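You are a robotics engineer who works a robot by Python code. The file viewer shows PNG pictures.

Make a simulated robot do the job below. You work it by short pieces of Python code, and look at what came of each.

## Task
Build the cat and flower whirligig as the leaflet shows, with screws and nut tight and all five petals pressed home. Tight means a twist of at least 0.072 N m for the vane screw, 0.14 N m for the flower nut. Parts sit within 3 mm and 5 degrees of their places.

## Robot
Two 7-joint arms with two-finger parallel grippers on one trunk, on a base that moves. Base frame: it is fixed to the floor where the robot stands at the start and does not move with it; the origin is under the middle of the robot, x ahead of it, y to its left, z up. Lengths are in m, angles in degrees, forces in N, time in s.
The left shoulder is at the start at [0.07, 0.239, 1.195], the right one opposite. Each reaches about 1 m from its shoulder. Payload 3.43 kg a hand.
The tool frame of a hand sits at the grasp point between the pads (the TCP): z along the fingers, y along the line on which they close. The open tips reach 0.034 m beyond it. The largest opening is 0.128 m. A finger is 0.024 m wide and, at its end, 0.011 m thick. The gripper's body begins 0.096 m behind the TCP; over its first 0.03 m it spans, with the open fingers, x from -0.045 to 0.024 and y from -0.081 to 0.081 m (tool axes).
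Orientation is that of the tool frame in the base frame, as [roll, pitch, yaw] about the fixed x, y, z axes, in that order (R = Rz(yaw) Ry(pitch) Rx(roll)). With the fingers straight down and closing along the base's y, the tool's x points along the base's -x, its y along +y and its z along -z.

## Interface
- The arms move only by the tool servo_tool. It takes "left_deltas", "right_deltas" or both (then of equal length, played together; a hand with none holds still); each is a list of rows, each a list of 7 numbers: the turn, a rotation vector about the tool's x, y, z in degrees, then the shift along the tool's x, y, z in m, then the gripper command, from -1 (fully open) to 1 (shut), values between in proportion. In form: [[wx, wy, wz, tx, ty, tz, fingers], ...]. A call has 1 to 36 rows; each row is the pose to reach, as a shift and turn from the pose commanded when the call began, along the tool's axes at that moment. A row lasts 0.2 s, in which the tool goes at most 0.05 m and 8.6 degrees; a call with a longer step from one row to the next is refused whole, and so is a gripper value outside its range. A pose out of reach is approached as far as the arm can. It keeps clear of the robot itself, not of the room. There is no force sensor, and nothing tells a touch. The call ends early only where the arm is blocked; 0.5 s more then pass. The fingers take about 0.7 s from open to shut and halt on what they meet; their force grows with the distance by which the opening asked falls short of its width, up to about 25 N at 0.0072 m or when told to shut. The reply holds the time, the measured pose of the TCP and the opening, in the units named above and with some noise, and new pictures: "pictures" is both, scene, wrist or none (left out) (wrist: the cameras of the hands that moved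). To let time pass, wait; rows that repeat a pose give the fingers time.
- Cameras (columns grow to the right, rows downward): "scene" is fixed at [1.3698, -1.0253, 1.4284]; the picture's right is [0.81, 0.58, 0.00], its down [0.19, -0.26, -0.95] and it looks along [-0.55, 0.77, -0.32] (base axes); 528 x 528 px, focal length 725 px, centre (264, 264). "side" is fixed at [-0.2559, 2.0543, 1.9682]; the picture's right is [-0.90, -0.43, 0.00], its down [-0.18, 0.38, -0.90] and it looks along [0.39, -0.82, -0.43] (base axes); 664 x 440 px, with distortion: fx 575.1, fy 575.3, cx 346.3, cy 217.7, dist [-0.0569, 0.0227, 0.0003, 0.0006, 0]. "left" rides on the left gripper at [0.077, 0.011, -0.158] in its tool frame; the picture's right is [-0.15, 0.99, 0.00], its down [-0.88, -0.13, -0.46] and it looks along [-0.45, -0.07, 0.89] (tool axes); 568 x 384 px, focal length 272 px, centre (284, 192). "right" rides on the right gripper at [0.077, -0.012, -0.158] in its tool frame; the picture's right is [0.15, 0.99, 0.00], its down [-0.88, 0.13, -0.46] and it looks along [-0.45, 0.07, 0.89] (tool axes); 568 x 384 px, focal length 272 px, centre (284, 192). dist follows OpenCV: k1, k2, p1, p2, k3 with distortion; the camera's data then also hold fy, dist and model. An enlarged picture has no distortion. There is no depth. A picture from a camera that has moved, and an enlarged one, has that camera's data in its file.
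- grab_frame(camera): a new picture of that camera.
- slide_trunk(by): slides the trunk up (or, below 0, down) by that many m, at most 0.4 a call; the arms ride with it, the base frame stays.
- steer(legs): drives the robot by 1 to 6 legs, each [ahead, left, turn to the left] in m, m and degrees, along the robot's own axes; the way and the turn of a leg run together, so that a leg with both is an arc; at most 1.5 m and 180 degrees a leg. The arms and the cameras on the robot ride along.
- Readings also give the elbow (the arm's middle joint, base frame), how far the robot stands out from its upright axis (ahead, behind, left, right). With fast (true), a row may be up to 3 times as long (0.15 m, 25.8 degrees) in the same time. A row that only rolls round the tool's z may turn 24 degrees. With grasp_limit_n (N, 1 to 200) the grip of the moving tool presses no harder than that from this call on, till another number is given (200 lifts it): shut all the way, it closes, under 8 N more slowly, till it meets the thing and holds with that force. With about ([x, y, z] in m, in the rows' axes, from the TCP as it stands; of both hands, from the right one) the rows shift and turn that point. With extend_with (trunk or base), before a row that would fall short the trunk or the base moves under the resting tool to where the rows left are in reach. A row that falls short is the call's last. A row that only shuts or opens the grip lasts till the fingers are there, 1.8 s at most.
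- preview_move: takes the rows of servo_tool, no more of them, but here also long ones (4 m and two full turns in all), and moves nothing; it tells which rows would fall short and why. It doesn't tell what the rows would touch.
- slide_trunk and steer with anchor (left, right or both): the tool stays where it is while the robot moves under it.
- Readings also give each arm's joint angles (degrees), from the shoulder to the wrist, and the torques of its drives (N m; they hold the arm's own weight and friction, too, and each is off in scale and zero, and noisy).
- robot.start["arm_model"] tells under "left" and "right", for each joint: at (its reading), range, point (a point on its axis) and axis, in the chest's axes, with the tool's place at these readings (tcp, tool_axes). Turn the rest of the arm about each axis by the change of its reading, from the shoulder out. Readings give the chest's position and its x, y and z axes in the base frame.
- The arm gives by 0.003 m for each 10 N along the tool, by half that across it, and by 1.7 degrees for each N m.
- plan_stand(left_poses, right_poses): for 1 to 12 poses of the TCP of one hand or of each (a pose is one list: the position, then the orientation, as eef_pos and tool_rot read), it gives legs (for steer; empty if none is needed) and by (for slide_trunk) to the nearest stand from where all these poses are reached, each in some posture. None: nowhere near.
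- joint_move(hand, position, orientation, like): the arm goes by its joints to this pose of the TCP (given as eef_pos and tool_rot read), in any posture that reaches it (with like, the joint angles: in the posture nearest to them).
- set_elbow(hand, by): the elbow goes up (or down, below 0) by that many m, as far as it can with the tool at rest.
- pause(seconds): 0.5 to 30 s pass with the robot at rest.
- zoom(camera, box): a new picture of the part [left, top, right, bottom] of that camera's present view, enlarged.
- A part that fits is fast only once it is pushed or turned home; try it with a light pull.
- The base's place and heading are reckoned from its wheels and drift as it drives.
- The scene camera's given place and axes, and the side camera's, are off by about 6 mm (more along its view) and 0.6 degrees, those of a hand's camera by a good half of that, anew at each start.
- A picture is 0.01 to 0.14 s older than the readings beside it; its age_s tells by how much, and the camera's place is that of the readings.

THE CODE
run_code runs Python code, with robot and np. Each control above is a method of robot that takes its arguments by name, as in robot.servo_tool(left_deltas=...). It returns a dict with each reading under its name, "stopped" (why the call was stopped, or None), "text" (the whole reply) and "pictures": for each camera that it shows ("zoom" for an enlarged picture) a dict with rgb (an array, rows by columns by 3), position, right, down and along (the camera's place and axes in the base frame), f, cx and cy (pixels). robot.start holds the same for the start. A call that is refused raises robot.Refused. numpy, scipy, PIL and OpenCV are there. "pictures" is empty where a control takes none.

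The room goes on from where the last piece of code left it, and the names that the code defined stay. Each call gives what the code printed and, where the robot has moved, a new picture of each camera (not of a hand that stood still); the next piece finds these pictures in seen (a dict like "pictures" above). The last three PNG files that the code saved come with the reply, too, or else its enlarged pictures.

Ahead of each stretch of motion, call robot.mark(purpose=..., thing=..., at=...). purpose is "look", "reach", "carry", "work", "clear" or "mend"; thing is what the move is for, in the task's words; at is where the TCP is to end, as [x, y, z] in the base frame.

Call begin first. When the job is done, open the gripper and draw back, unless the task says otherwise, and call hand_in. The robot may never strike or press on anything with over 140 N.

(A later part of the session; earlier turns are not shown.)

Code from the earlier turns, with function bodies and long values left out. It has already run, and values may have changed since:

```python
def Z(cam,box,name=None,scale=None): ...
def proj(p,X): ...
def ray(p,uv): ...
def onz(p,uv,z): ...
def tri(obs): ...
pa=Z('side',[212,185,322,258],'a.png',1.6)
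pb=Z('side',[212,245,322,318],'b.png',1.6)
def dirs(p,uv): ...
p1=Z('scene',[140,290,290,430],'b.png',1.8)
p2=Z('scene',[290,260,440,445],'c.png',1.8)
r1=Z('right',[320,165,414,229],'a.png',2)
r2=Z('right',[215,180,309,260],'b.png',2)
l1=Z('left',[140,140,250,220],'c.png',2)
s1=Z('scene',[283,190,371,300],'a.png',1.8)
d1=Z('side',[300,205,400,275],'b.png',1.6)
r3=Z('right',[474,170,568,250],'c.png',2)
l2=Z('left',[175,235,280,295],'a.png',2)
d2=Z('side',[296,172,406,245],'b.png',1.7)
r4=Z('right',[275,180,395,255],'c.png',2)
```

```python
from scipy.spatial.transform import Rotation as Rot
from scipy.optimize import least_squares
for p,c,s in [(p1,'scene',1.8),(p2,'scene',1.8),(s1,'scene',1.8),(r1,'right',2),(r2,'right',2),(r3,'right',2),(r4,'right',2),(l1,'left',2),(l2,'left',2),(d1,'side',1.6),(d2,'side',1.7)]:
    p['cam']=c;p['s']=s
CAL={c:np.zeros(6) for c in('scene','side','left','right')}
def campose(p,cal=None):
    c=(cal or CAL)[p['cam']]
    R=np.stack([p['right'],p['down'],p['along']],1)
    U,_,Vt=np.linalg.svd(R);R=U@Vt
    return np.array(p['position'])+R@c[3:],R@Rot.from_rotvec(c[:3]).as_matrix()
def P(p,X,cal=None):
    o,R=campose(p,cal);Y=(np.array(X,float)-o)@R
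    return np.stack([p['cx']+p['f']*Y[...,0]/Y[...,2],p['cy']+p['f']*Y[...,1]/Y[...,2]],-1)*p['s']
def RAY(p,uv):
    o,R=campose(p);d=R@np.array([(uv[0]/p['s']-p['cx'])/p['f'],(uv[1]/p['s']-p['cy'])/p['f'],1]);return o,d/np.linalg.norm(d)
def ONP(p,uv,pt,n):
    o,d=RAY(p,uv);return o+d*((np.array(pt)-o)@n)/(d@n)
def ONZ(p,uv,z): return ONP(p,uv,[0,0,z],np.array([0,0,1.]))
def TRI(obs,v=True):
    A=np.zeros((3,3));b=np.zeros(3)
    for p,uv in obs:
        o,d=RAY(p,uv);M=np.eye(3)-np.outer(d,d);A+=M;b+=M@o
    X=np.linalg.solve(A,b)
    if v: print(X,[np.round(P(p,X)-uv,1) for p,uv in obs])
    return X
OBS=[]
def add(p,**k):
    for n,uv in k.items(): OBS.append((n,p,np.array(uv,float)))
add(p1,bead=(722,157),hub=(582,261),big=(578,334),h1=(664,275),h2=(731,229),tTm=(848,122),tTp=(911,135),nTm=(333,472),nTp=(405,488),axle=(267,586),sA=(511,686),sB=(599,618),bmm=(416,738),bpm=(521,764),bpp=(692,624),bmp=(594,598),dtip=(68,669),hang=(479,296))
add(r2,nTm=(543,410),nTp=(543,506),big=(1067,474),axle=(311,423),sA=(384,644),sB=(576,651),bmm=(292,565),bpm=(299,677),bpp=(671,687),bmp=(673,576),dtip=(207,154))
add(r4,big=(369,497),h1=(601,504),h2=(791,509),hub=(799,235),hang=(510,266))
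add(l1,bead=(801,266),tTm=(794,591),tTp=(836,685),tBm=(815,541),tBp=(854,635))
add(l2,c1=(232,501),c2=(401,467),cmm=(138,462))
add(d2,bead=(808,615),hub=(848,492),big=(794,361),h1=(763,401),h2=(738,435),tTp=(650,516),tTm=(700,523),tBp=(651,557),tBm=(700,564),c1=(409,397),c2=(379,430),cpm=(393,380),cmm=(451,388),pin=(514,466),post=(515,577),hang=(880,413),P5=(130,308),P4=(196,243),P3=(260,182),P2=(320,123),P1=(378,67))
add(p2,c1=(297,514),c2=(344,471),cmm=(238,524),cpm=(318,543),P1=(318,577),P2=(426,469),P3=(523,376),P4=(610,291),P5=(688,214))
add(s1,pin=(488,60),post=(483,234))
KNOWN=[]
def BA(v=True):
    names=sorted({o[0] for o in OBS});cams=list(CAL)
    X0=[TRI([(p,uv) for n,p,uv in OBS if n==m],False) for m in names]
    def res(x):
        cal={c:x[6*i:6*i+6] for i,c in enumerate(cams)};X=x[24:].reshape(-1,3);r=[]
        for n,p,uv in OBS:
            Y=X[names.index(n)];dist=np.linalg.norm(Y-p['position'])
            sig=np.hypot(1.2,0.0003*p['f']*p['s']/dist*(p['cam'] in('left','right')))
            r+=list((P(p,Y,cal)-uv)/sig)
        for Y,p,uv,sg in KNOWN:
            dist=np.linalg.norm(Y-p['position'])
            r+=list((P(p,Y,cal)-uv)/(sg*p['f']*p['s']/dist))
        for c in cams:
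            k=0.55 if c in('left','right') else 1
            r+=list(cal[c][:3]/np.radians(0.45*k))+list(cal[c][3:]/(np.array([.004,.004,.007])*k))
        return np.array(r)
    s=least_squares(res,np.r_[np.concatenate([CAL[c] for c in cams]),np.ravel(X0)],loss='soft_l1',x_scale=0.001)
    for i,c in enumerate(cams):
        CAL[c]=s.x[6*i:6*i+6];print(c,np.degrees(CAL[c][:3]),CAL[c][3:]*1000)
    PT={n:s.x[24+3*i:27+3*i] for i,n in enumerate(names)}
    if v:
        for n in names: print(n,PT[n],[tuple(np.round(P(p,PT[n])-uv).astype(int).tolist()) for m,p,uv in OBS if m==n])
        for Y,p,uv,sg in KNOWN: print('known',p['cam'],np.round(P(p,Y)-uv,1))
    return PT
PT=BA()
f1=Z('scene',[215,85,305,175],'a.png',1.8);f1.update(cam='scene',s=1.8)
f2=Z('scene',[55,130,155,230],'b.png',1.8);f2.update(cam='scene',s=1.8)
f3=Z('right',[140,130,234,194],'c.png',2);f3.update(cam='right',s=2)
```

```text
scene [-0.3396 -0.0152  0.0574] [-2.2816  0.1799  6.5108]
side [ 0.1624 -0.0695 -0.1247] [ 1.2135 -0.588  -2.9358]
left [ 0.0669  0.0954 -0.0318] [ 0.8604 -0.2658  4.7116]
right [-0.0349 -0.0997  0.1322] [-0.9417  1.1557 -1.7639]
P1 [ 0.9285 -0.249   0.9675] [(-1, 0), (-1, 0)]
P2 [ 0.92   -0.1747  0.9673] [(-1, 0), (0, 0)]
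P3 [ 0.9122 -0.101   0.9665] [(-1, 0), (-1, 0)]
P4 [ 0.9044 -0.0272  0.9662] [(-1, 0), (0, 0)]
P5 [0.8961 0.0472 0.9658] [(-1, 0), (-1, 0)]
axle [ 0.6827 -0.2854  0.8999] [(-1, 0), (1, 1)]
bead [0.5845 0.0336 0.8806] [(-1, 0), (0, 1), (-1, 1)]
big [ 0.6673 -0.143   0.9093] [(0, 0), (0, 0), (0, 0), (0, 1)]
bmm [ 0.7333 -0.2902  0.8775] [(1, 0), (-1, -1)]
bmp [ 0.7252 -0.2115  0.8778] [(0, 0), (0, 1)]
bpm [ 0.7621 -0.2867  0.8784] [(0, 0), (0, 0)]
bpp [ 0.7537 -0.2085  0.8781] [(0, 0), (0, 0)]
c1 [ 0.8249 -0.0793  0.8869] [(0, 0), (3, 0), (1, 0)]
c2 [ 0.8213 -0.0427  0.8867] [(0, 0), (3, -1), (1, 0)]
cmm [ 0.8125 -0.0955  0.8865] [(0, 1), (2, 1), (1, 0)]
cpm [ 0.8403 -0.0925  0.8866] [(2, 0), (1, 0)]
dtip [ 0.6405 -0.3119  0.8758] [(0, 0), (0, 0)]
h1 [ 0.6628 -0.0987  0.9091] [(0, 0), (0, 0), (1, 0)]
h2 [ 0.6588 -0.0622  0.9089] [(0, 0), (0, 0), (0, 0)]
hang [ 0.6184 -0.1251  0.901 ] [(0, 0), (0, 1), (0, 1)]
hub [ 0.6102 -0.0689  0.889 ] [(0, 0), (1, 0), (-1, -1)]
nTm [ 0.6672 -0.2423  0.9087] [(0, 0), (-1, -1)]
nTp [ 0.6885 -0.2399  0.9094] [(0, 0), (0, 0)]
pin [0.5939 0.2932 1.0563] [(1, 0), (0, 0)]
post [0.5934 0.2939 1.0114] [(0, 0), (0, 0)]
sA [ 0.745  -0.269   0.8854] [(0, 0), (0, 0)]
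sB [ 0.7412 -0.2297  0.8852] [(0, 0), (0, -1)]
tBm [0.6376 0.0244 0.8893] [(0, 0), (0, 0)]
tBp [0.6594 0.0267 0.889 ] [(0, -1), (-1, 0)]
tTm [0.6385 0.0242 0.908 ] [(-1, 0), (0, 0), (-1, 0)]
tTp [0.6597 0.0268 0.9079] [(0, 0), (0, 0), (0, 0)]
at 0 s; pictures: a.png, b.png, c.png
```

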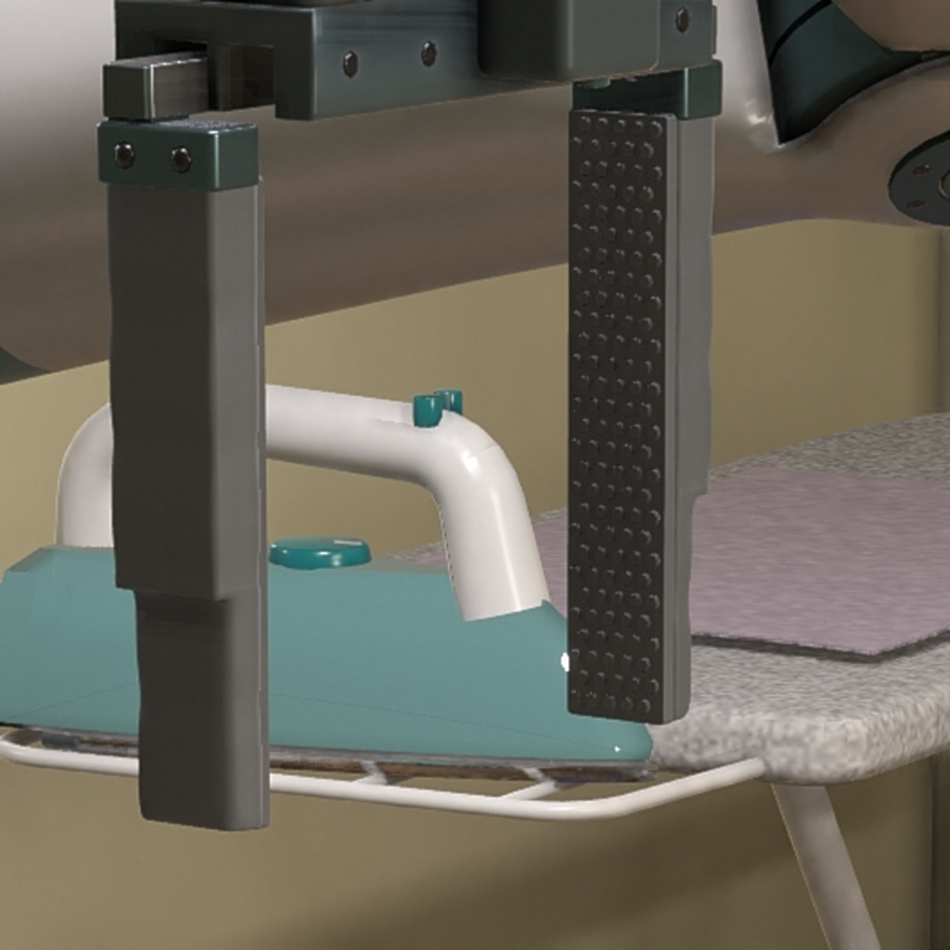

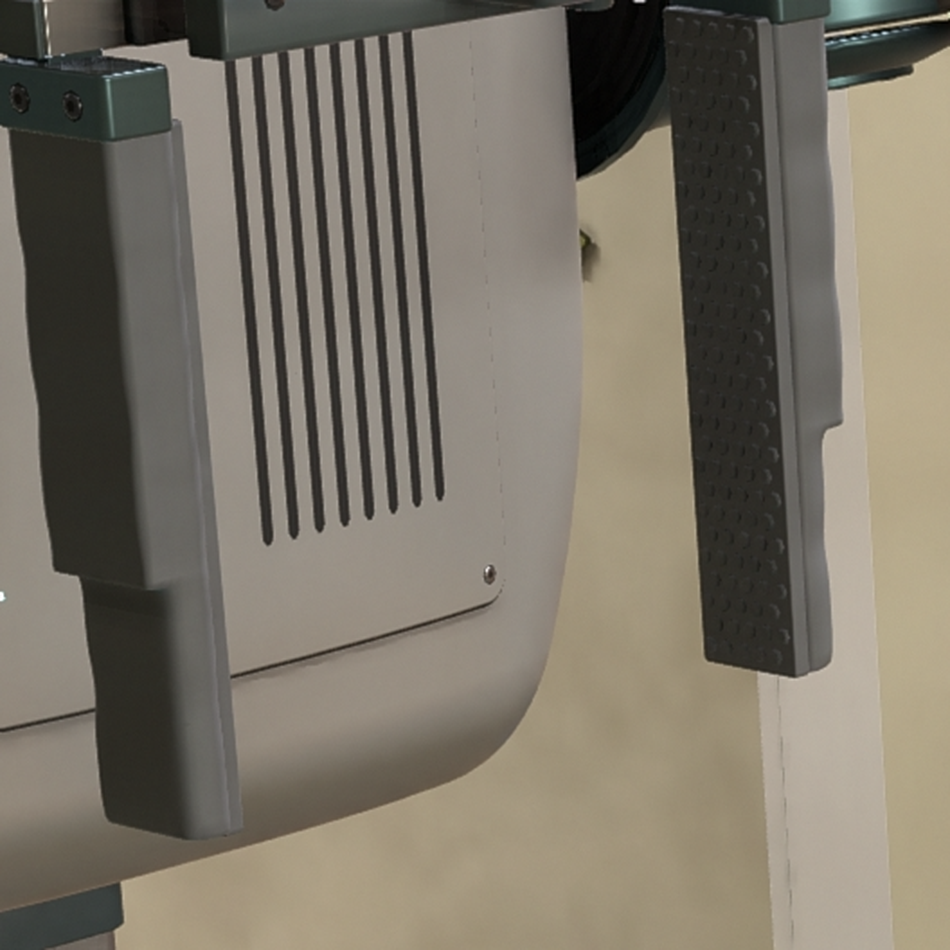

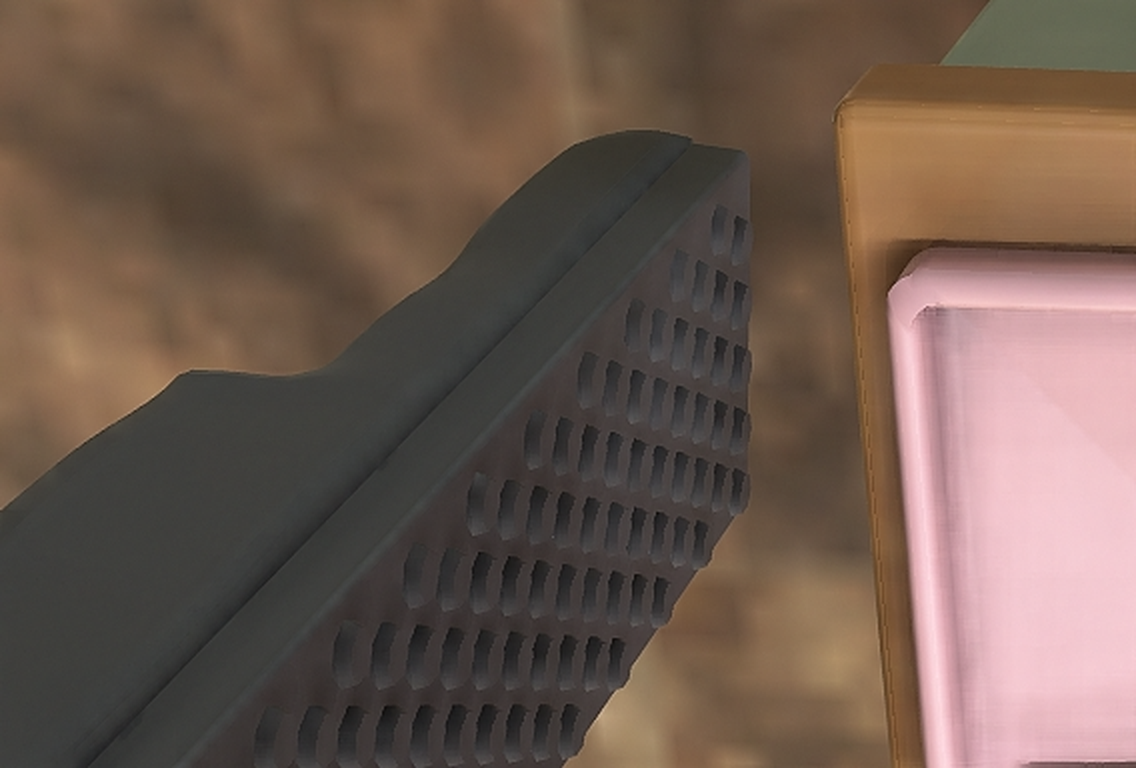

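```python
for i in range(6):
    r=robot.grab_frame(camera='right')
    print({k:r[k] for k in r if k in('t','left_eef_pos','left_tool_rot','right_eef_pos','right_tool_rot','left_finger_gap','right_finger_gap')}, r['pictures']['right']['position'],r['pictures']['right']['along'])
print(r.keys()); print(r['text'])
f4=Z('left',[330,125,424,189],'a.png',2);f4.update(cam='left',s=2)
f5=Z('side',[380,110,450,180],'b.png',1.6);f5.update(cam='side',s=1.6)
```

```text
{} [ 0.3938 -0.2368  1.3137] [ 0.4497  0.0678 -0.8906]
{} [ 0.3938 -0.2368  1.3137] [ 0.4497  0.0678 -0.8906]
{} [ 0.3938 -0.2368  1.3137] [ 0.4497  0.0678 -0.8906]
{} [ 0.3938 -0.2368  1.3137] [ 0.4497  0.0678 -0.8906]
{} [ 0.3938 -0.2368  1.3137] [ 0.4497  0.0678 -0.8906]
{} [ 0.3938 -0.2368  1.3137] [ 0.4497  0.0678 -0.8906]
dict_keys(['stopped', 'text', 'taken', 'pictures'])
taken
at 0 s; pictures: a.png, b.png
```

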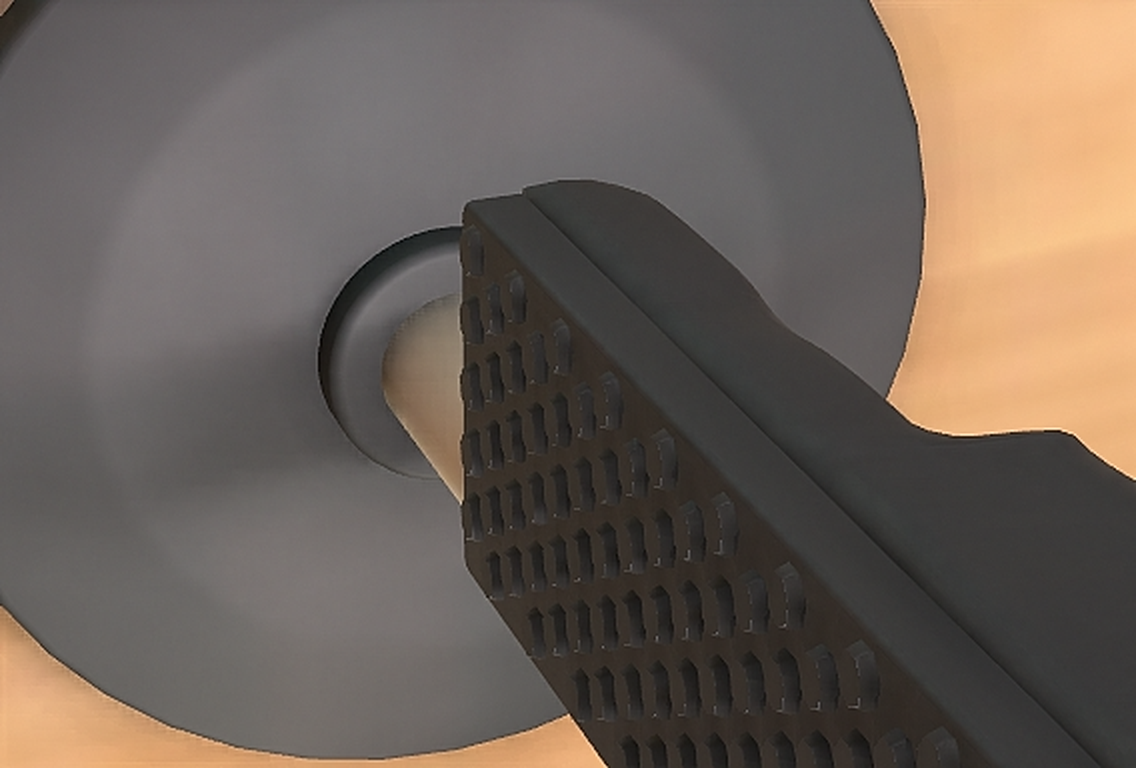

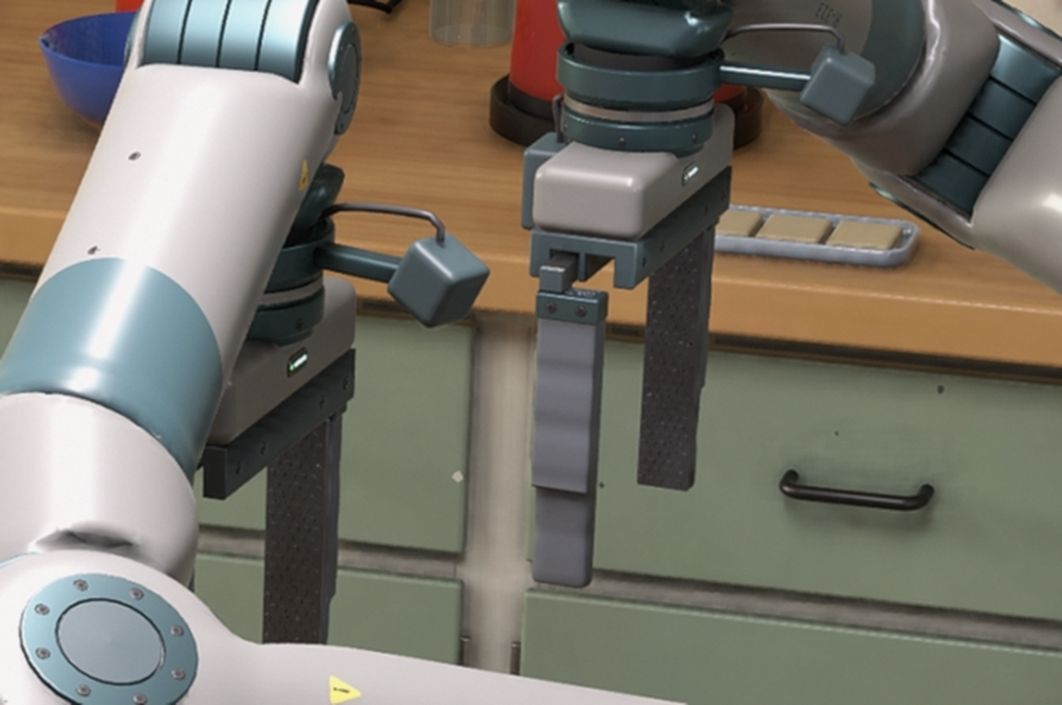

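```python
def RM(rpy): return Rot.from_euler('xyz',rpy,degrees=True).as_matrix()
def RPY(R): return Rot.from_matrix(R).as_euler('xyz',degrees=True)
ST=robot.start
def meas(r,h): return np.array(r[h+'_eef_pos']),RM(r[h+'_tool_rot'])
for h in('left','right'):
    t,R=meas(ST,h);p=ST['pictures'][h]
    print(h,R.T@(p['position']-t),R.T@p['right'],R.T@p['down'],R.T@p['along'])
    p=dict(r1 if h=='right' else l1)
    print(h,R.T@(p['position']-t),R.T@p['right'],R.T@p['down'],R.T@p['along'])
tl,Rl=meas(ST,'left');tr,Rr=meas(ST,'right')
def fp(t,R,sx,sy,g=0.128): return t+R@np.array([sx*0.012,sy*(g/2+0.0004),0.034])
for nm,p,t,R,sx,sy,uv in [('r1',r1,tr,Rr,1,1,(631,16)),('r1',r1,tr,Rr,-1,1,(531,338)),('f3',f3,tr,Rr,1,-1,(750,151)),('f3',f3,tr,Rr,-1,-1,(748,512)),
   ('l1',l1,tl,Rl,1,-1,(528,257)),('l1',l1,tl,Rl,-1,-1,(614,527)),('f4',f4,tl,Rl,1,1,(463,202)),('f4',f4,tl,Rl,-1,1,(465,566)),
   ('f1',f1,tl,Rl,1,1,(568,713)),('f1',f1,tl,Rl,-1,1,(664,724)),('f1',f1,tl,Rl,-1,-1,(270,826)),
   ('f2',f2,tr,Rr,1,1,(705,659)),('f2',f2,tr,Rr,-1,1,(797,677)),('f2',f2,tr,Rr,-1,-1,(243,830)),
   ('f5',f5,tr,Rr,-1,-1,(637,485)),('f5',f5,tr,Rr,1,-1,(689,491))]:
    X=fp(t,R,sx,sy);d=np.linalg.norm(X-p['position'])
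    print(nm,sx,sy,np.round(P(p,X)-uv,1),np.round((P(p,X)-uv)/p['s']/p['f']*d*1000,2))
g=robot.grab_frame(camera='right')['pictures']['right'];g.update(cam='right',s=1)
print('base front',ONZ(g,(355,33),0.1),ONZ(g,(355,33),0.2),ONZ(g,(355,33),0.3))
print('table edge',ONZ(g,(210,140),0.865),ONZ(g,(560,150),0.865))
print('leg foot',ONZ(g,(255,88),0.0),ONZ(g,(478,97),0.0))
print('leaflet',[ONZ(d2,uv,0.866) for uv in [(0,0)]],ONZ(d1,(175,510),0.866))
pb.update(cam='side',s=1.6);pa.update(cam='side',s=1.6)
print(ONZ(pb,(510,643),0.866),ONZ(pb,(993,100),0.866),ONZ(pb,(42,538),0.866))
sc=robot.grab_frame(camera='scene')['pictures']['scene'];sc.update(cam='scene',s=1)
TRI([(sc,(513,148)),(pa,(66,484))]);TRI([(sc,(462,181)),(pa,(636,41))])
```

```text
left [ 0.0792  0.0108 -0.1605] [-0.1466  0.9892 -0.0009] [-0.8807 -0.1308 -0.4554] [-0.4506 -0.0659  0.8903]
left [ 0.0792  0.0108 -0.1605] [-0.1466  0.9892 -0.0009] [-0.8807 -0.1308 -0.4554] [-0.4506 -0.0659  0.8903]
right [ 0.0775 -0.0128 -0.1586] [ 0.1474  0.9891 -0.0001] [-0.8811  0.1313 -0.4545] [-0.4496  0.067   0.8907]
right [ 0.0775 -0.0128 -0.1586] [ 0.1474  0.9891 -0.0001] [-0.8811  0.1313 -0.4545] [-0.4496  0.067   0.8907]
r1 1 1 [  6.5 -24.1] [ 0.44 -1.61]
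r1 -1 1 [  2.1 -14.3] [ 0.14 -0.99]
f3 1 -1 [  8.3 -24.8] [ 0.54 -1.6 ]
f3 -1 -1 [  6.6 -26.1] [ 0.44 -1.75]
l1 1 -1 [50.  -2.3] [ 4.2 -0.2]
l1 -1 -1 [48.9 -2.7] [ 4.27 -0.23]
f4 1 1 [16.1  3.1] [1.05 0.2 ]
f4 -1 1 [15.4  5. ] [1.05 0.34]
f1 1 1 [5.4 5.2] [1.1  1.07]
f1 -1 1 [8.1 6.8] [1.63 1.38]
f1 -1 -1 [9.8 7.8] [1.84 1.47]
f2 1 1 [-0.5  9.7] [-0.1   1.81]
f2 -1 1 [ 1.7 10.3] [0.31 1.9 ]
f2 -1 -1 [ 2.5 12.8] [0.44 2.21]
f5 -1 -1 [-3.8 12.4] [-1.71  5.58]
f5 1 -1 [-4.2 14.3] [-1.87  6.42]
base front [0.2863 0.0259 0.1   ] [0.2951 0.0042 0.2   ] [ 0.304  -0.0175  0.3   ]
table edge [ 0.542  -0.3426  0.865 ] [0.4736 0.2566 0.865 ]
leg foot [ 0.5528 -0.3464  0.    ] [0.4447 0.6765 0.    ]
leaflet [array([ 1.274 , -0.4824,  0.866 ])] [0.7273 0.3045 0.866 ]
[0.6906 0.7219 0.866 ] [0.7276 0.3027 0.866 ] [0.8787 0.7398 0.866 ]
[0.8432 0.7313 1.1247] [array([ 0.4, -0.2]), array([2.6, 1.4])]
[0.88   0.3093 1.1251] [array([ 0.8, -0.2]), array([3.4, 1.2])]
at 0 s; pictures: none, as the robot has not moved
```

```python
AM=ST['arm_model']
def FK(h,q,full=False):
    m=AM[h];R=np.eye(3);t=np.zeros(3);pts=[]
    for i in range(7):
        a=np.array(m['axis'][i]);a=a/np.linalg.norm(a);p=np.array(m['point'][i])
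        pts.append(R@p+t)
        Ri=Rot.from_rotvec(a*np.radians(q[i]-m['at'][i])).as_matrix()
        t=t+R@(p-Ri@p);R=R@Ri
    T=np.array(m['tool_axes']).T
    if full: return R@np.array(m['tcp'])+t,R@T,pts
    return R@np.array(m['tcp'])+t,R@T
def IK(h,pos,R,chest,q0=None,yaw=0,n=1):
    C=Rot.from_euler('z',yaw,degrees=True).as_matrix()
    pos=C.T@(np.array(pos)-chest);R=C.T@R;rg=np.array(AM[h]['range'])
    q0=np.array(AM[h]['at'] if q0 is None else q0,float);best=None
    for k in range(n):
        qs=q0 if k==0 else np.random.uniform(rg[:,0],rg[:,1])*0.7+0.3*rg.mean(1)
        def f(q):
            t,Q=FK(h,q)
            return np.r_[(t-pos)*1000,Rot.from_matrix(Q.T@R).as_rotvec()*200,0.3*((q-rg.mean(1))/(rg[:,1]-rg[:,0])*2)**3]
        s=least_squares(f,np.clip(qs,rg[:,0]+3,rg[:,1]-3),bounds=(rg[:,0]+2,rg[:,1]-2),max_nfev=60)
        if best is None or s.cost<best.cost: best=s
    return best.x,np.linalg.norm(best.fun[:6])
def RZX(z,x):
    z=np.array(z,float);z/=np.linalg.norm(z);x=np.array(x,float);x-=z*(x@z);x/=np.linalg.norm(x)
    return np.stack([x,np.cross(z,x),z],1)
def DOWN(a): # tool x (camera side) points at azimuth a
    return RZX([0,0,-1],[np.cos(np.radians(a)),np.sin(np.radians(a)),0])
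poses=[('left','bead',[.5845,.0336,.905],DOWN(186)),('left','beadpl',[.594,.293,1.09],DOWN(186)),('left','beam',[.673,-.193,.927],DOWN(276)),('left','beampl',[.599,.243,1.11],DOWN(276)),
('left','cat',[.815,.01,1.0],DOWN(276)),('left','catpl',[.577,.45,1.2],DOWN(276)),('left','drv',[.589,.337,1.24],DOWN(270)),
('right','hub',[.61,-.069,.905],DOWN(150)),('right','hubpl',[.607,.15,1.053],RZX([-.1,1,0],[0,0,1])),('right','nut',[.87,-.21,.905],DOWN(150)),('right','scr',[.745,-.27,.912],DOWN(96)),('right','scrpl',[.585,.375,1.12],DOWN(180)),
('right','P1',[.9285,-.249,.97],DOWN(96)),('right','P5',[.896,.047,.97],DOWN(96)),('right','P5up',[.896,.047,1.02],DOWN(96)),('right','Ppl',[.606,.18,1.2],DOWN(140))]
for ch in ([.136,0,1.30],[.146,-0.0,1.36],[.14,.05,1.33]):
    print(ch)
    for h,n,pos,R in poses:
        q,e=IK(h,pos,R,np.array(ch));print(' ',h,n,np.round(q),round(e,1))
```

```text
[0.136, 0, 1.3]
  left bead [  80.   21. -105.  117. -107.   78.  -75.] 0.0
  left beadpl [ 100.   60.  -99.  129.  -86.   87. -105.] 0.0
  left beam [  80.  -10. -100.   73.  -97.   80.    1.] 0.0
  left beampl [100.  53. -94. 128. -83.  89.  -9.] 0.0
  left cat [ 88.  11. -98.  72. -89.  82. -22.] 0.0
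  left catpl [115.  77. -97. 119. -76. 103. -41.] 0.0
  left drv [120.  63. -97. 122. -68.  99. -30.] 0.0
  right hub [  78.   26. -102.  115. -107.   79.  -58.] 0.0
  right hubpl [ 45.  25. -70. 106. -56.  27. -72.] 0.0
  right nut [  78.   25.  -94.   63.  -95.   77. -111.] 0.0
  right scr [  70.   44.  -83.   96. -105.   84.  -44.] 0.0
  right scrpl [ 97. -21. -90.  75. -84.  76. -84.] 59.7
  right P1 [ 83.  20. -91.  45. -92.  83. -72.] 0.0
  right P5 [ 82.  -9. -89.  29. -96.  84. -57.] 0.0
  right P5up [ 86.  -8. -88.  33. -94.  88. -55.] 0.0
  right Ppl [114.  -7. -97.  88. -65.  82. -48.] 0.0
[0.146, -0.0, 1.36]
  left bead [  72.   20. -106.  114. -114.   77.  -76.] 0.0
  left beadpl [  89.   61.  -95.  131.  -94.   86. -104.] 0.0
  left beam [  73.  -10. -100.   71. -103.   78.    0.] 0.0
  left beampl [ 88.  53. -90. 131. -92.  89.  -7.] 0.0
  left cat [ 83.  11. -99.  72. -94.  79. -21.] 0.0
  left catpl [103.  80. -91. 123. -82.  98. -40.] 0.0
  left drv [110.  66. -94. 127. -75.  96. -28.] 0.0
  right hub [  71.   26. -103.  112. -114.   78.  -59.] 0.0
  right hubpl [ 39.  24. -69. 101. -52.  30. -82.] 0.0
  right nut [  74.   24.  -96.   61.  -97.   72. -112.] 0.0
  right scr [  64.   43.  -84.   94. -109.   79.  -45.] 0.0
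  right scrpl [ 88. -21. -90.  76. -93.  77. -82.] 59.9
  right P1 [ 78.  20. -92.  44. -94.  78. -71.] 0.0
  right P5 [ 77. -10. -90.  28. -98.  80. -57.] 0.0
  right P5up [ 81.  -7. -88.  35. -98.  84. -54.] 0.0
  right Ppl [107.  -7. -97.  92. -73.  81. -43.] 0.0
[0.14, 0.05, 1.33]
  left bead [  77.   14. -106.  111. -109.   77.  -73.] 0.0
  left beadpl [ 94.  53. -96. 130. -90.  86. -97.] 0.0
  left beam [  75.  -18.  -98.   61. -101.   80.   -3.] 0.0
  left beampl [ 95.  46. -94. 129. -87.  88.  -1.] 0.0
  left cat [ 85.   4. -98.  66. -91.  80. -21.] 0.0
  left catpl [111.  74. -96. 125. -77.  98. -32.] 0.0
  left drv [110.  58. -90. 126. -71.  98. -21.] 0.0
  right hub [  71.   33.  -98.  117. -113.   82.  -64.] 0.0
  right hubpl [ 39.  30. -65. 106. -51.  32. -79.] 0.0
  right nut [  73.   29.  -88.   62. -100.   78. -116.] 0.0
  right scr [  67.   48.  -83.   94. -106.   80.  -50.] 0.0
  right scrpl [ 93. -21. -90.  76. -87.  84. -83.] 27.2
  right P1 [ 80.  24. -90.  43. -93.  81. -76.] 0.0
  right P5 [ 80.  -1. -92.  41. -95.  82. -54.] 0.0
  right P5up [ 82.   1. -87.  44. -97.  87. -52.] 0.0
  right Ppl [111.  -0. -97.  98. -70.  81. -45.] 0.0
at 0 s; pictures: none, as the robot has not moved
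```

```python
poses=[('left','bead',[.5845,.0336,.905],DOWN(186)),('left','bead',[.5845,.0336,.905],DOWN(276)),('left','beadpl',[.594,.293,1.09],DOWN(276)),('right','beam',[.673,-.193,.927],DOWN(96)),('right','beampl',[.599,.243,1.11],DOWN(96)),('right','beampl',[.599,.243,1.11],DOWN(276)),
('left','hold',[.599,.243,1.08],DOWN(276)),
('left','cat',[.815,.01,1.0],DOWN(276)),('left','catpl',[.577,.45,1.2],DOWN(276)),('left','drv',[.589,.337,1.24],DOWN(270)),
('right','hub',[.61,-.069,.905],DOWN(150)),('right','hubpl',[.607,.15,1.053],RZX([-.1,1,0],[0,0,1])),('right','nut',[.87,-.21,.905],DOWN(150)),('right','scr',[.745,-.27,.912],DOWN(96)),('right','scrpl',[.585,.375,1.12],DOWN(180)),
('right','P1',[.9285,-.249,.97],DOWN(96)),('right','P5',[.896,.047,.97],DOWN(96)),('right','P5up',[.896,.047,1.02],DOWN(96)),('right','Ppl',[.606,.18,1.2],DOWN(140))]
for ch in ([.135,0.08,1.33],[.13,0.10,1.33]):
    print(ch)
    for h,n,pos,R in poses:
        q,e=IK(h,pos,R,np.array(ch),yaw=6);print(' ',h,n,np.round(q),round(e,1))
# tool pose implied by the hand camera's stated place
CAMT={}
for h,off in(('left',[0.077,0.011,-0.158]),('right',[0.077,-0.012,-0.158])):
    t,R=meas(ST,h);p=ST['pictures'][h]
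    CAMT[h]=(np.array(off),R.T@np.stack([p['right'],p['down'],p['along']],1))
def toolfromcam(p,h=None):
    h=h or p['cam'];Rc=np.stack([p['right'],p['down'],p['along']],1);R=Rc@CAMT[h][1].T
    U,_,Vt=np.linalg.svd(R);R=U@Vt
    return p['position']-R@CAMT[h][0],R
tl,Rl=toolfromcam(l1);tr,Rr=toolfromcam(r1);print(tl,tr)
KNOWN[:]=[(fp(t,R,sx,sy),p,np.array(uv,float),sg) for p,t,R,sx,sy,uv,sg in [(r1,tr,Rr,1,1,(631,16),3e-4),(r1,tr,Rr,-1,1,(531,338),3e-4),(f3,tr,Rr,1,-1,(750,151),3e-4),(f3,tr,Rr,-1,-1,(748,512),3e-4),
   (l1,tl,Rl,1,-1,(528,257),3e-4),(l1,tl,Rl,-1,-1,(614,527),3e-4),(f4,tl,Rl,1,1,(463,202),3e-4),(f4,tl,Rl,-1,1,(465,566),3e-4),
   (f1,tl,Rl,1,1,(568,713),7e-4),(f1,tl,Rl,-1,1,(664,724),7e-4),(f1,tl,Rl,-1,-1,(270,826),7e-4),
   (f2,tr,Rr,1,1,(705,659),7e-4),(f2,tr,Rr,-1,1,(797,677),7e-4),(f2,tr,Rr,-1,-1,(243,830),7e-4),
   (f5,tr,Rr,-1,-1,(637,485),7e-4),(f5,tr,Rr,1,-1,(689,491),7e-4)]]
PT=BA()
```

```text
[0.135, 0.08, 1.33]
  left bead [  77.    3. -106.  102. -107.   77.  -78.] 0.0
  left bead [  74.    4. -102.  102. -109.   81.   11.] 0.0
  left beadpl [ 94.  41. -96. 125. -89.  86.  -6.] 0.0
  right beam [  62.   58.  -80.  113. -109.   83.  -34.] 0.0
  right beampl [ 102.    1. -101.  101.  -80.   78.    7.] 0.0
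  right beampl [  90.    2.  -88.  101.  -90.   92. -170.] 4.5
  left hold [ 94.  33. -97. 123. -90.  84.  -1.] 0.0
  left cat [ 84. -10. -97.  51. -90.  82. -29.] 0.0
  left catpl [104.  61. -89. 122. -78.  97. -28.] 0.0
  left drv [ 118.   45. -101.  121.  -69.   88.  -23.] 0.0
  right hub [  69.   45.  -96.  122. -114.   80.  -64.] 0.0
  right hubpl [ 35.  40. -61. 110. -45.  31. -84.] 0.0
  right nut [  72.   40.  -87.   67. -100.   77. -116.] 0.0
  right scr [  67.   59.  -86.   96. -104.   76.  -52.] 0.0
  right scrpl [ 99. -16. -97.  78. -79.  82. -81.] 0.0
  right P1 [ 76.  36. -81.  50. -99.  84. -76.] 0.0
  right P5 [ 80.  14. -91.  55. -96.  82. -48.] 0.0
  right P5up [ 85.  15. -94.  57. -91.  83. -47.] 0.0
  right Ppl [109.  11. -96. 106. -72.  82. -40.] 0.0
[0.13, 0.1, 1.33]
  left bead [  76.    1. -105.   99. -106.   78.  -78.] 0.0
  left bead [  75.    1. -103.   99. -107.   80.   11.] 0.0
  left beadpl [  97.   37. -100.  123.  -88.   83.   -4.] 0.0
  right beam [  67.   60.  -87.  112. -107.   79.  -36.] 0.0
  right beampl [ 101.    4. -101.  103.  -81.   78.    7.] 0.0
  right beampl [  90.    5.  -88.  104.  -90.   92. -170.] 5.7
  left hold [  96.   30. -100.  121.  -89.   82.    0.] 0.0
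  left cat [ 84. -14. -97.  45. -91.  82. -31.] 0.0
  left catpl [110.  58. -98. 122. -76.  92. -27.] 0.0
  left drv [ 117.   43. -101.  120.  -69.   87.  -21.] 0.0
  right hub [  69.   47.  -97.  121. -114.   79.  -67.] 0.0
  right hubpl [ 34.  41. -59. 110. -44.  34. -85.] 0.0
  right nut [  70.   41.  -83.   65. -101.   78. -119.] 0.0
  right scr [  65.   60.  -83.   94. -103.   77.  -55.] 0.0
  right scrpl [ 99. -13. -97.  82. -79.  82. -80.] 0.0
  right P1 [ 78.  36. -85.  47. -96.  82. -79.] 0.0
  right P5 [ 80.  15. -90.  55. -96.  82. -50.] 0.0
  right P5up [ 85.  16. -94.  58. -91.  83. -49.] 0.0
  right Ppl [109.  13. -96. 108. -72.  83. -41.] 0.0
[0.4938 0.1638 1.1855] [ 0.4708 -0.2247  1.1557]
scene [-0.1422  0.145  -0.2557] [-5.5543  4.7124  4.5436]
side [ 0.0762 -0.1414  0.0349] [ 3.7269 -2.4602  1.4831]
left [ 0.0364  0.1762 -0.0161] [ 2.4553 -1.5223  5.9991]
right [-0.1188  0.3398  0.2676] [-2.996  -0.8665 -2.3125]
P1 [ 0.928  -0.2471  0.9656] [(-2, 0), (-1, 0)]
P2 [ 0.9195 -0.1724  0.9658] [(-1, 0), (-1, 0)]
P3 [ 0.9116 -0.0984  0.9654] [(-2, 0), (-1, 0)]
P4 [ 0.9038 -0.0242  0.9655] [(-2, 0), (-1, 0)]
P5 [0.8954 0.0505 0.9655] [(-3, 0), (-1, 0)]
axle [ 0.6824 -0.2842  0.8976] [(-1, 0), (1, 2)]
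bead [0.5843 0.0362 0.8798] [(-1, 0), (0, 1), (0, 1)]
big [ 0.667  -0.1412  0.9076] [(0, 0), (0, 0), (0, 0), (1, 0)]
bmm [ 0.7331 -0.2888  0.8751] [(1, 0), (-1, -1)]
bmp [ 0.725  -0.2097  0.8758] [(0, 0), (0, 1)]
bpm [ 0.7619 -0.2852  0.8761] [(0, 0), (0, 0)]
bpp [ 0.7535 -0.2067  0.8763] [(0, 0), (0, 0)]
c1 [ 0.8246 -0.0766  0.8857] [(0, 0), (2, 0), (1, 0)]
c2 [ 0.8208 -0.04    0.8857] [(0, 0), (2, 0), (1, 0)]
cmm [ 0.8122 -0.0928  0.8852] [(0, 1), (1, 1), (1, 0)]
cpm [ 0.8401 -0.09    0.8855] [(1, 0), (1, 0)]
dtip [ 0.6401 -0.3105  0.8731] [(0, 0), (1, 1)]
h1 [ 0.6624 -0.0966  0.9076] [(1, 0), (0, 0), (1, 0)]
h2 [ 0.6584 -0.0599  0.9076] [(1, 0), (0, -1), (1, -1)]
hang [ 0.618  -0.1231  0.8993] [(0, 0), (0, 1), (2, 0)]
hub [ 0.6097 -0.0665  0.8875] [(0, 0), (1, 0), (0, -1)]
nTm [ 0.6668 -0.2409  0.9065] [(0, 0), (-1, -1)]
nTp [ 0.6882 -0.2385  0.9073] [(0, 0), (0, 0)]
pin [0.5919 0.2976 1.057 ] [(1, 0), (1, 0)]
post [0.5918 0.2981 1.0121] [(0, 0), (0, 0)]
sA [ 0.7448 -0.2675  0.8832] [(0, 0), (0, 0)]
sB [ 0.741  -0.228   0.8832] [(0, 0), (-1, -1)]
tBm [0.6374 0.027  0.8883] [(0, 0), (0, 0)]
tBp [0.659  0.0293 0.8881] [(0, -1), (-1, 0)]
tTm [0.638  0.0268 0.9072] [(-1, 0), (0, 0), (-1, 0)]
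tTp [0.6592 0.0295 0.9072] [(0, 0), (0, 0), (0, 0)]
known right [ 1.3 -3.1]
known right [-3.3  5.2]
known right [ 0.7 -0.5]
known right [-1.2 -1.7]
known left [-0.9 -2.9]
known left [2.5 2.6]
known left [-0.8 -4.7]
known left [-0.8  5.6]
known scene [-3. -2.]
known scene [-0.5 -0.1]
known scene [ 1.9 -4.1]
known scene [-2.  -0.5]
known scene [0.2 0.4]
known scene [ 1.6 -2.7]
known side [-0.6  2.8]
known side [-0.8  4.6]
at 0 s; pictures: none, as the robot has not moved
```

```python
def show(r):
    print('t',r['t'],'stopped',r['stopped'],'chest',r['chest position'],r['robot x, y, heading'])
    for h in('left','right'):
        print(' ',h,r[h+'_eef_pos'],r[h+'_tool_rot'],'gap',r[h+'_finger_gap'],'q',r[h+'_joint angles'],'tau',r[h+'_joint torques'])
robot.mark(purpose='reach',thing='whirligig parts on the tray',at=[0.605,0.30,1.185])
r=robot.steer(legs=[[0.135,0.080,6.1]]);show(r)
r=robot.slide_trunk(by=0.135,anchor='both');show(r)
LAST=r
for h in('left','right'):
    p=robot.grab_frame(camera=h)['pictures'][h];t,R=toolfromcam(p,h);print(h,t,RPY(R))
```

```text
t 2.2 stopped None chest [0.1325, 0.0851, 1.1941] [0.1299, 0.0881, 6.1]
  left [0.6026, 0.3022, 1.1831] [-180.0, 0.0, -174.0] gap 0.1283 q [101.6, 35.7, -67.2, 112.9, -68.5, 112.7, -96.5] tau [21.98, 0.75, 8.61, -3.23, -0.35, 0.01, -0.22]
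  right [0.6191, -0.0888, 1.1548] [179.9, -0.1, -174.0] gap 0.1275 q [95.0, 44.1, -61.2, 120.6, -69.1, 115.1, -97.9] tau [23.06, 0.48, 7.36, -0.87, 0.02, -0.11, -0.23]
t 4.7 stopped None chest [0.1342, 0.0853, 1.3278] [0.1298, 0.088, 6.1]
  left [0.6044, 0.3016, 1.1819] [-180.0, 0.0, -174.0] gap 0.1283 q [88.9, 38.8, -72.5, 121.7, -81.9, 104.7, -96.2] tau [22.62, 2.21, 9.7, -1.59, -0.18, 0.08, -0.23]
  right [0.6214, -0.0862, 1.1543] [179.9, -0.1, -174.0] gap 0.1275 q [80.8, 47.6, -66.6, 128.2, -84.6, 106.7, -99.9] tau [23.14, 2.82, 8.27, 1.24, 0.14, -0.02, -0.17]
left [0.6016 0.3025 1.1843] [-179.9798   -0.1394 -173.9202]
right [ 0.6205 -0.0879  1.1542] [ 179.8826   -0.0581 -173.9873]
at 5 s; pictures: scene, right, left, side
```

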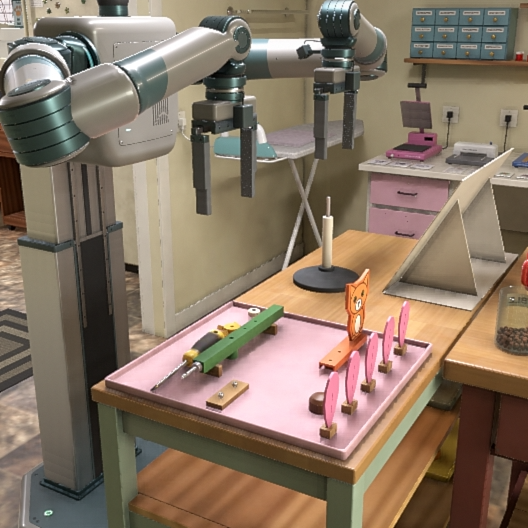

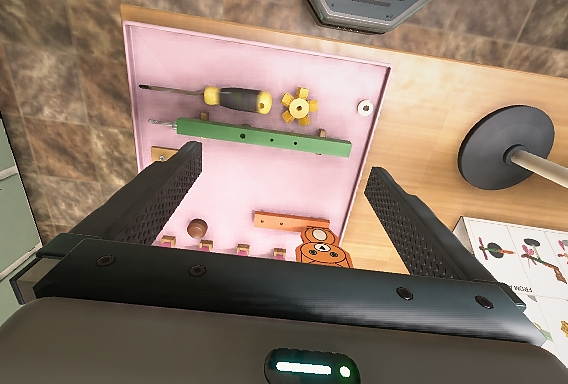

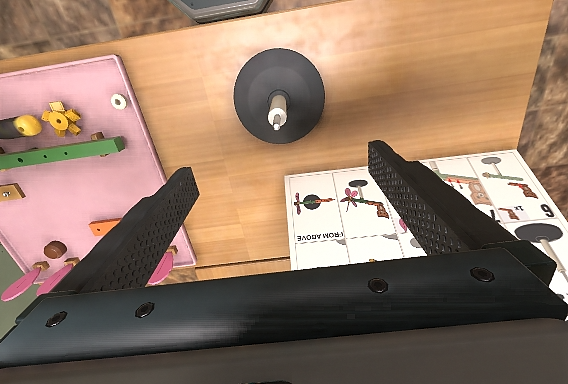

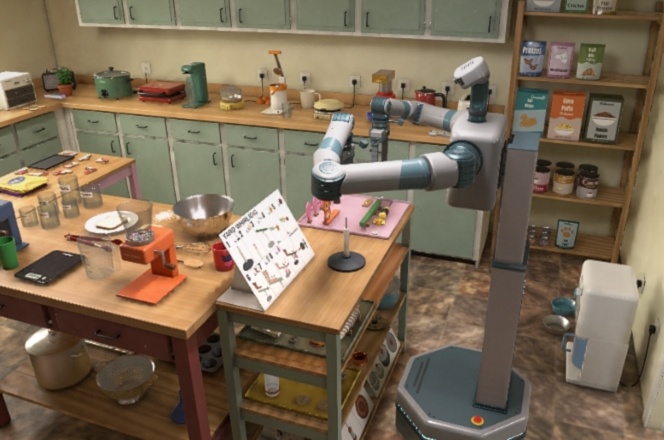

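```python
def ZZ(cam,box,name=None,s=2):
    p=Z(cam,box,name,s);p.update(cam=cam,s=s);return p
def ZC(cam,X,w,name=None,s=2,base=None):
    g=base or robot.grab_frame(camera=cam)['pictures'][cam];g=dict(g);g.update(cam=cam,s=1)
    u,v=P(g,X);H,W=g['rgb'].shape[:2];h=w*H/W
    u=np.clip(u,w/2,W-w/2);v=np.clip(v,h/2,H-h/2)
    return ZZ(cam,[int(round(x)) for x in(u-w/2,v-h/2,u+w/2,v+h/2)],name,s)
r5=ZZ('right',[262,78,382,168],'a.png')
r6=ZZ('right',[132,76,262,170],'b.png')
r7=ZZ('right',[150,185,350,275],'c.png')
```

```text
at 5 s; pictures: a.png, b.png, c.png
```

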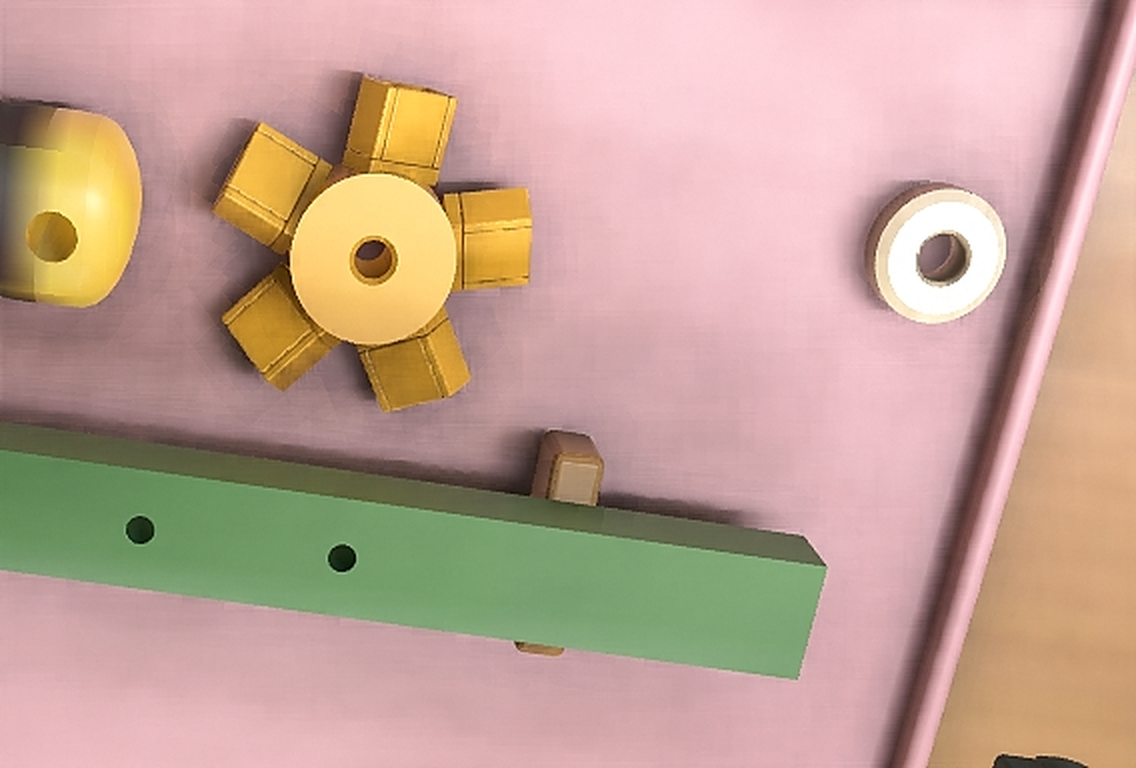

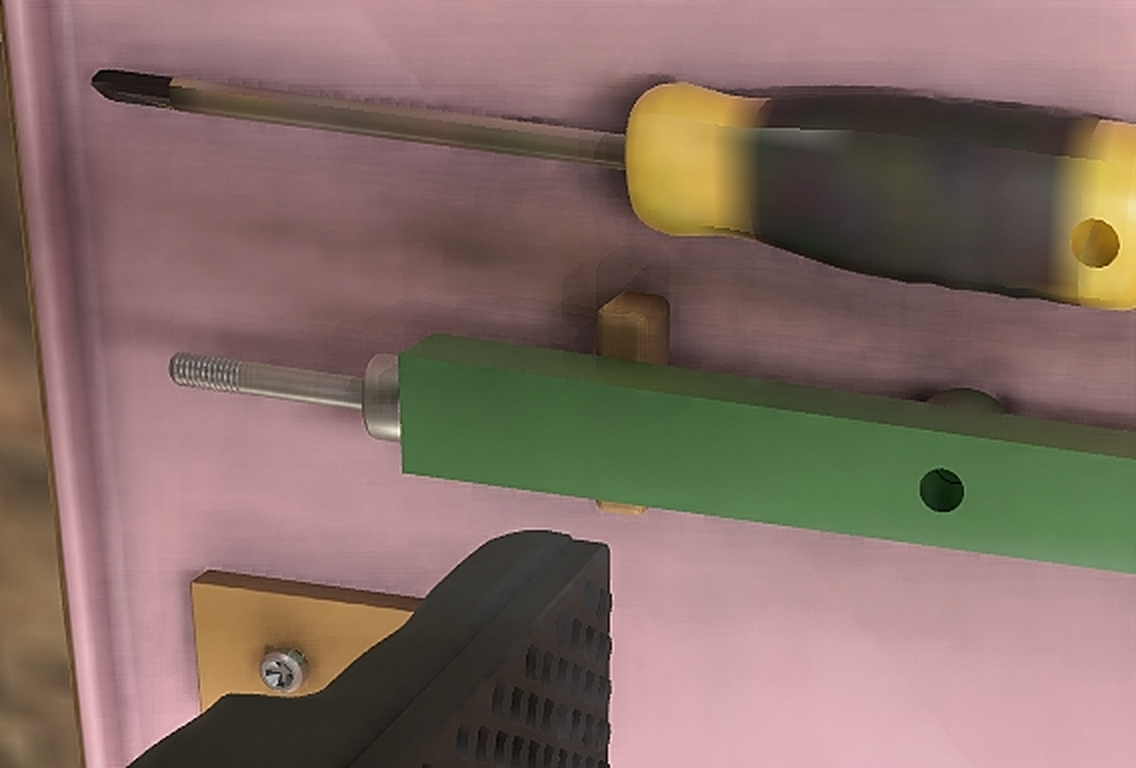

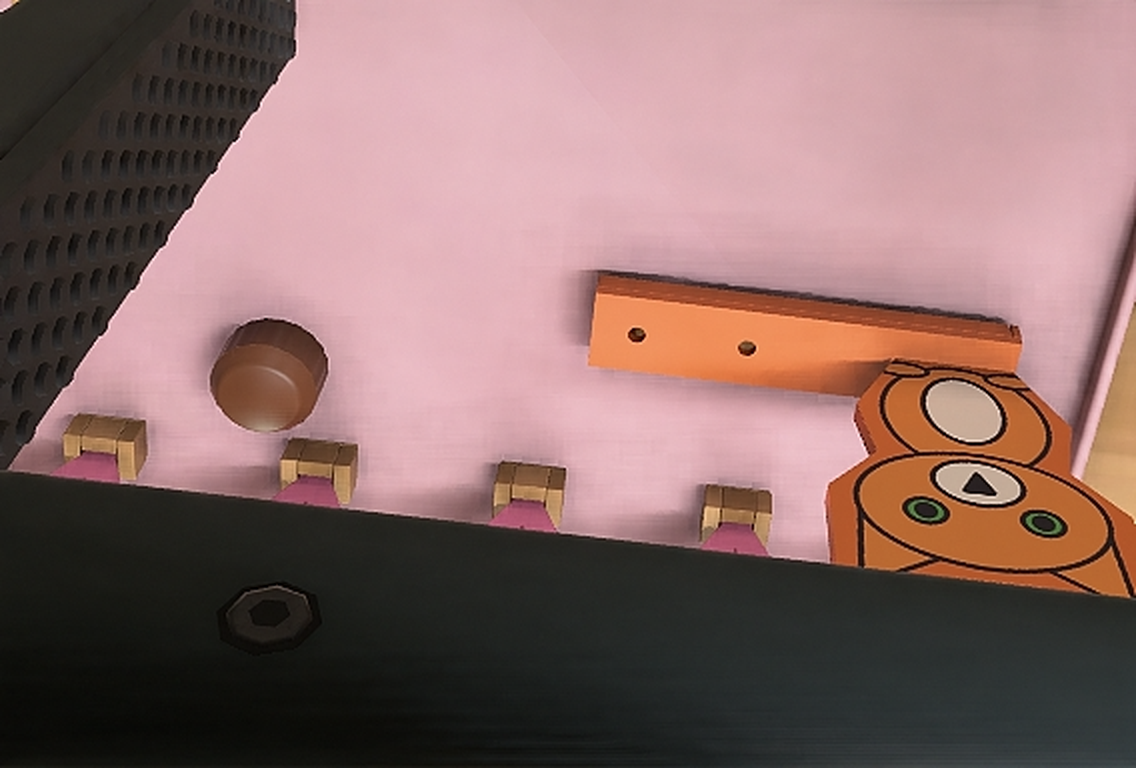

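```python
l3=ZZ('left',[230,75,325,139],'a.png')
l4=ZZ('left',[0,80,140,175],'b.png')
l5=ZZ('left',[285,170,400,247],'c.png')
```

```text
at 5 s; pictures: a.png, b.png, c.png
```

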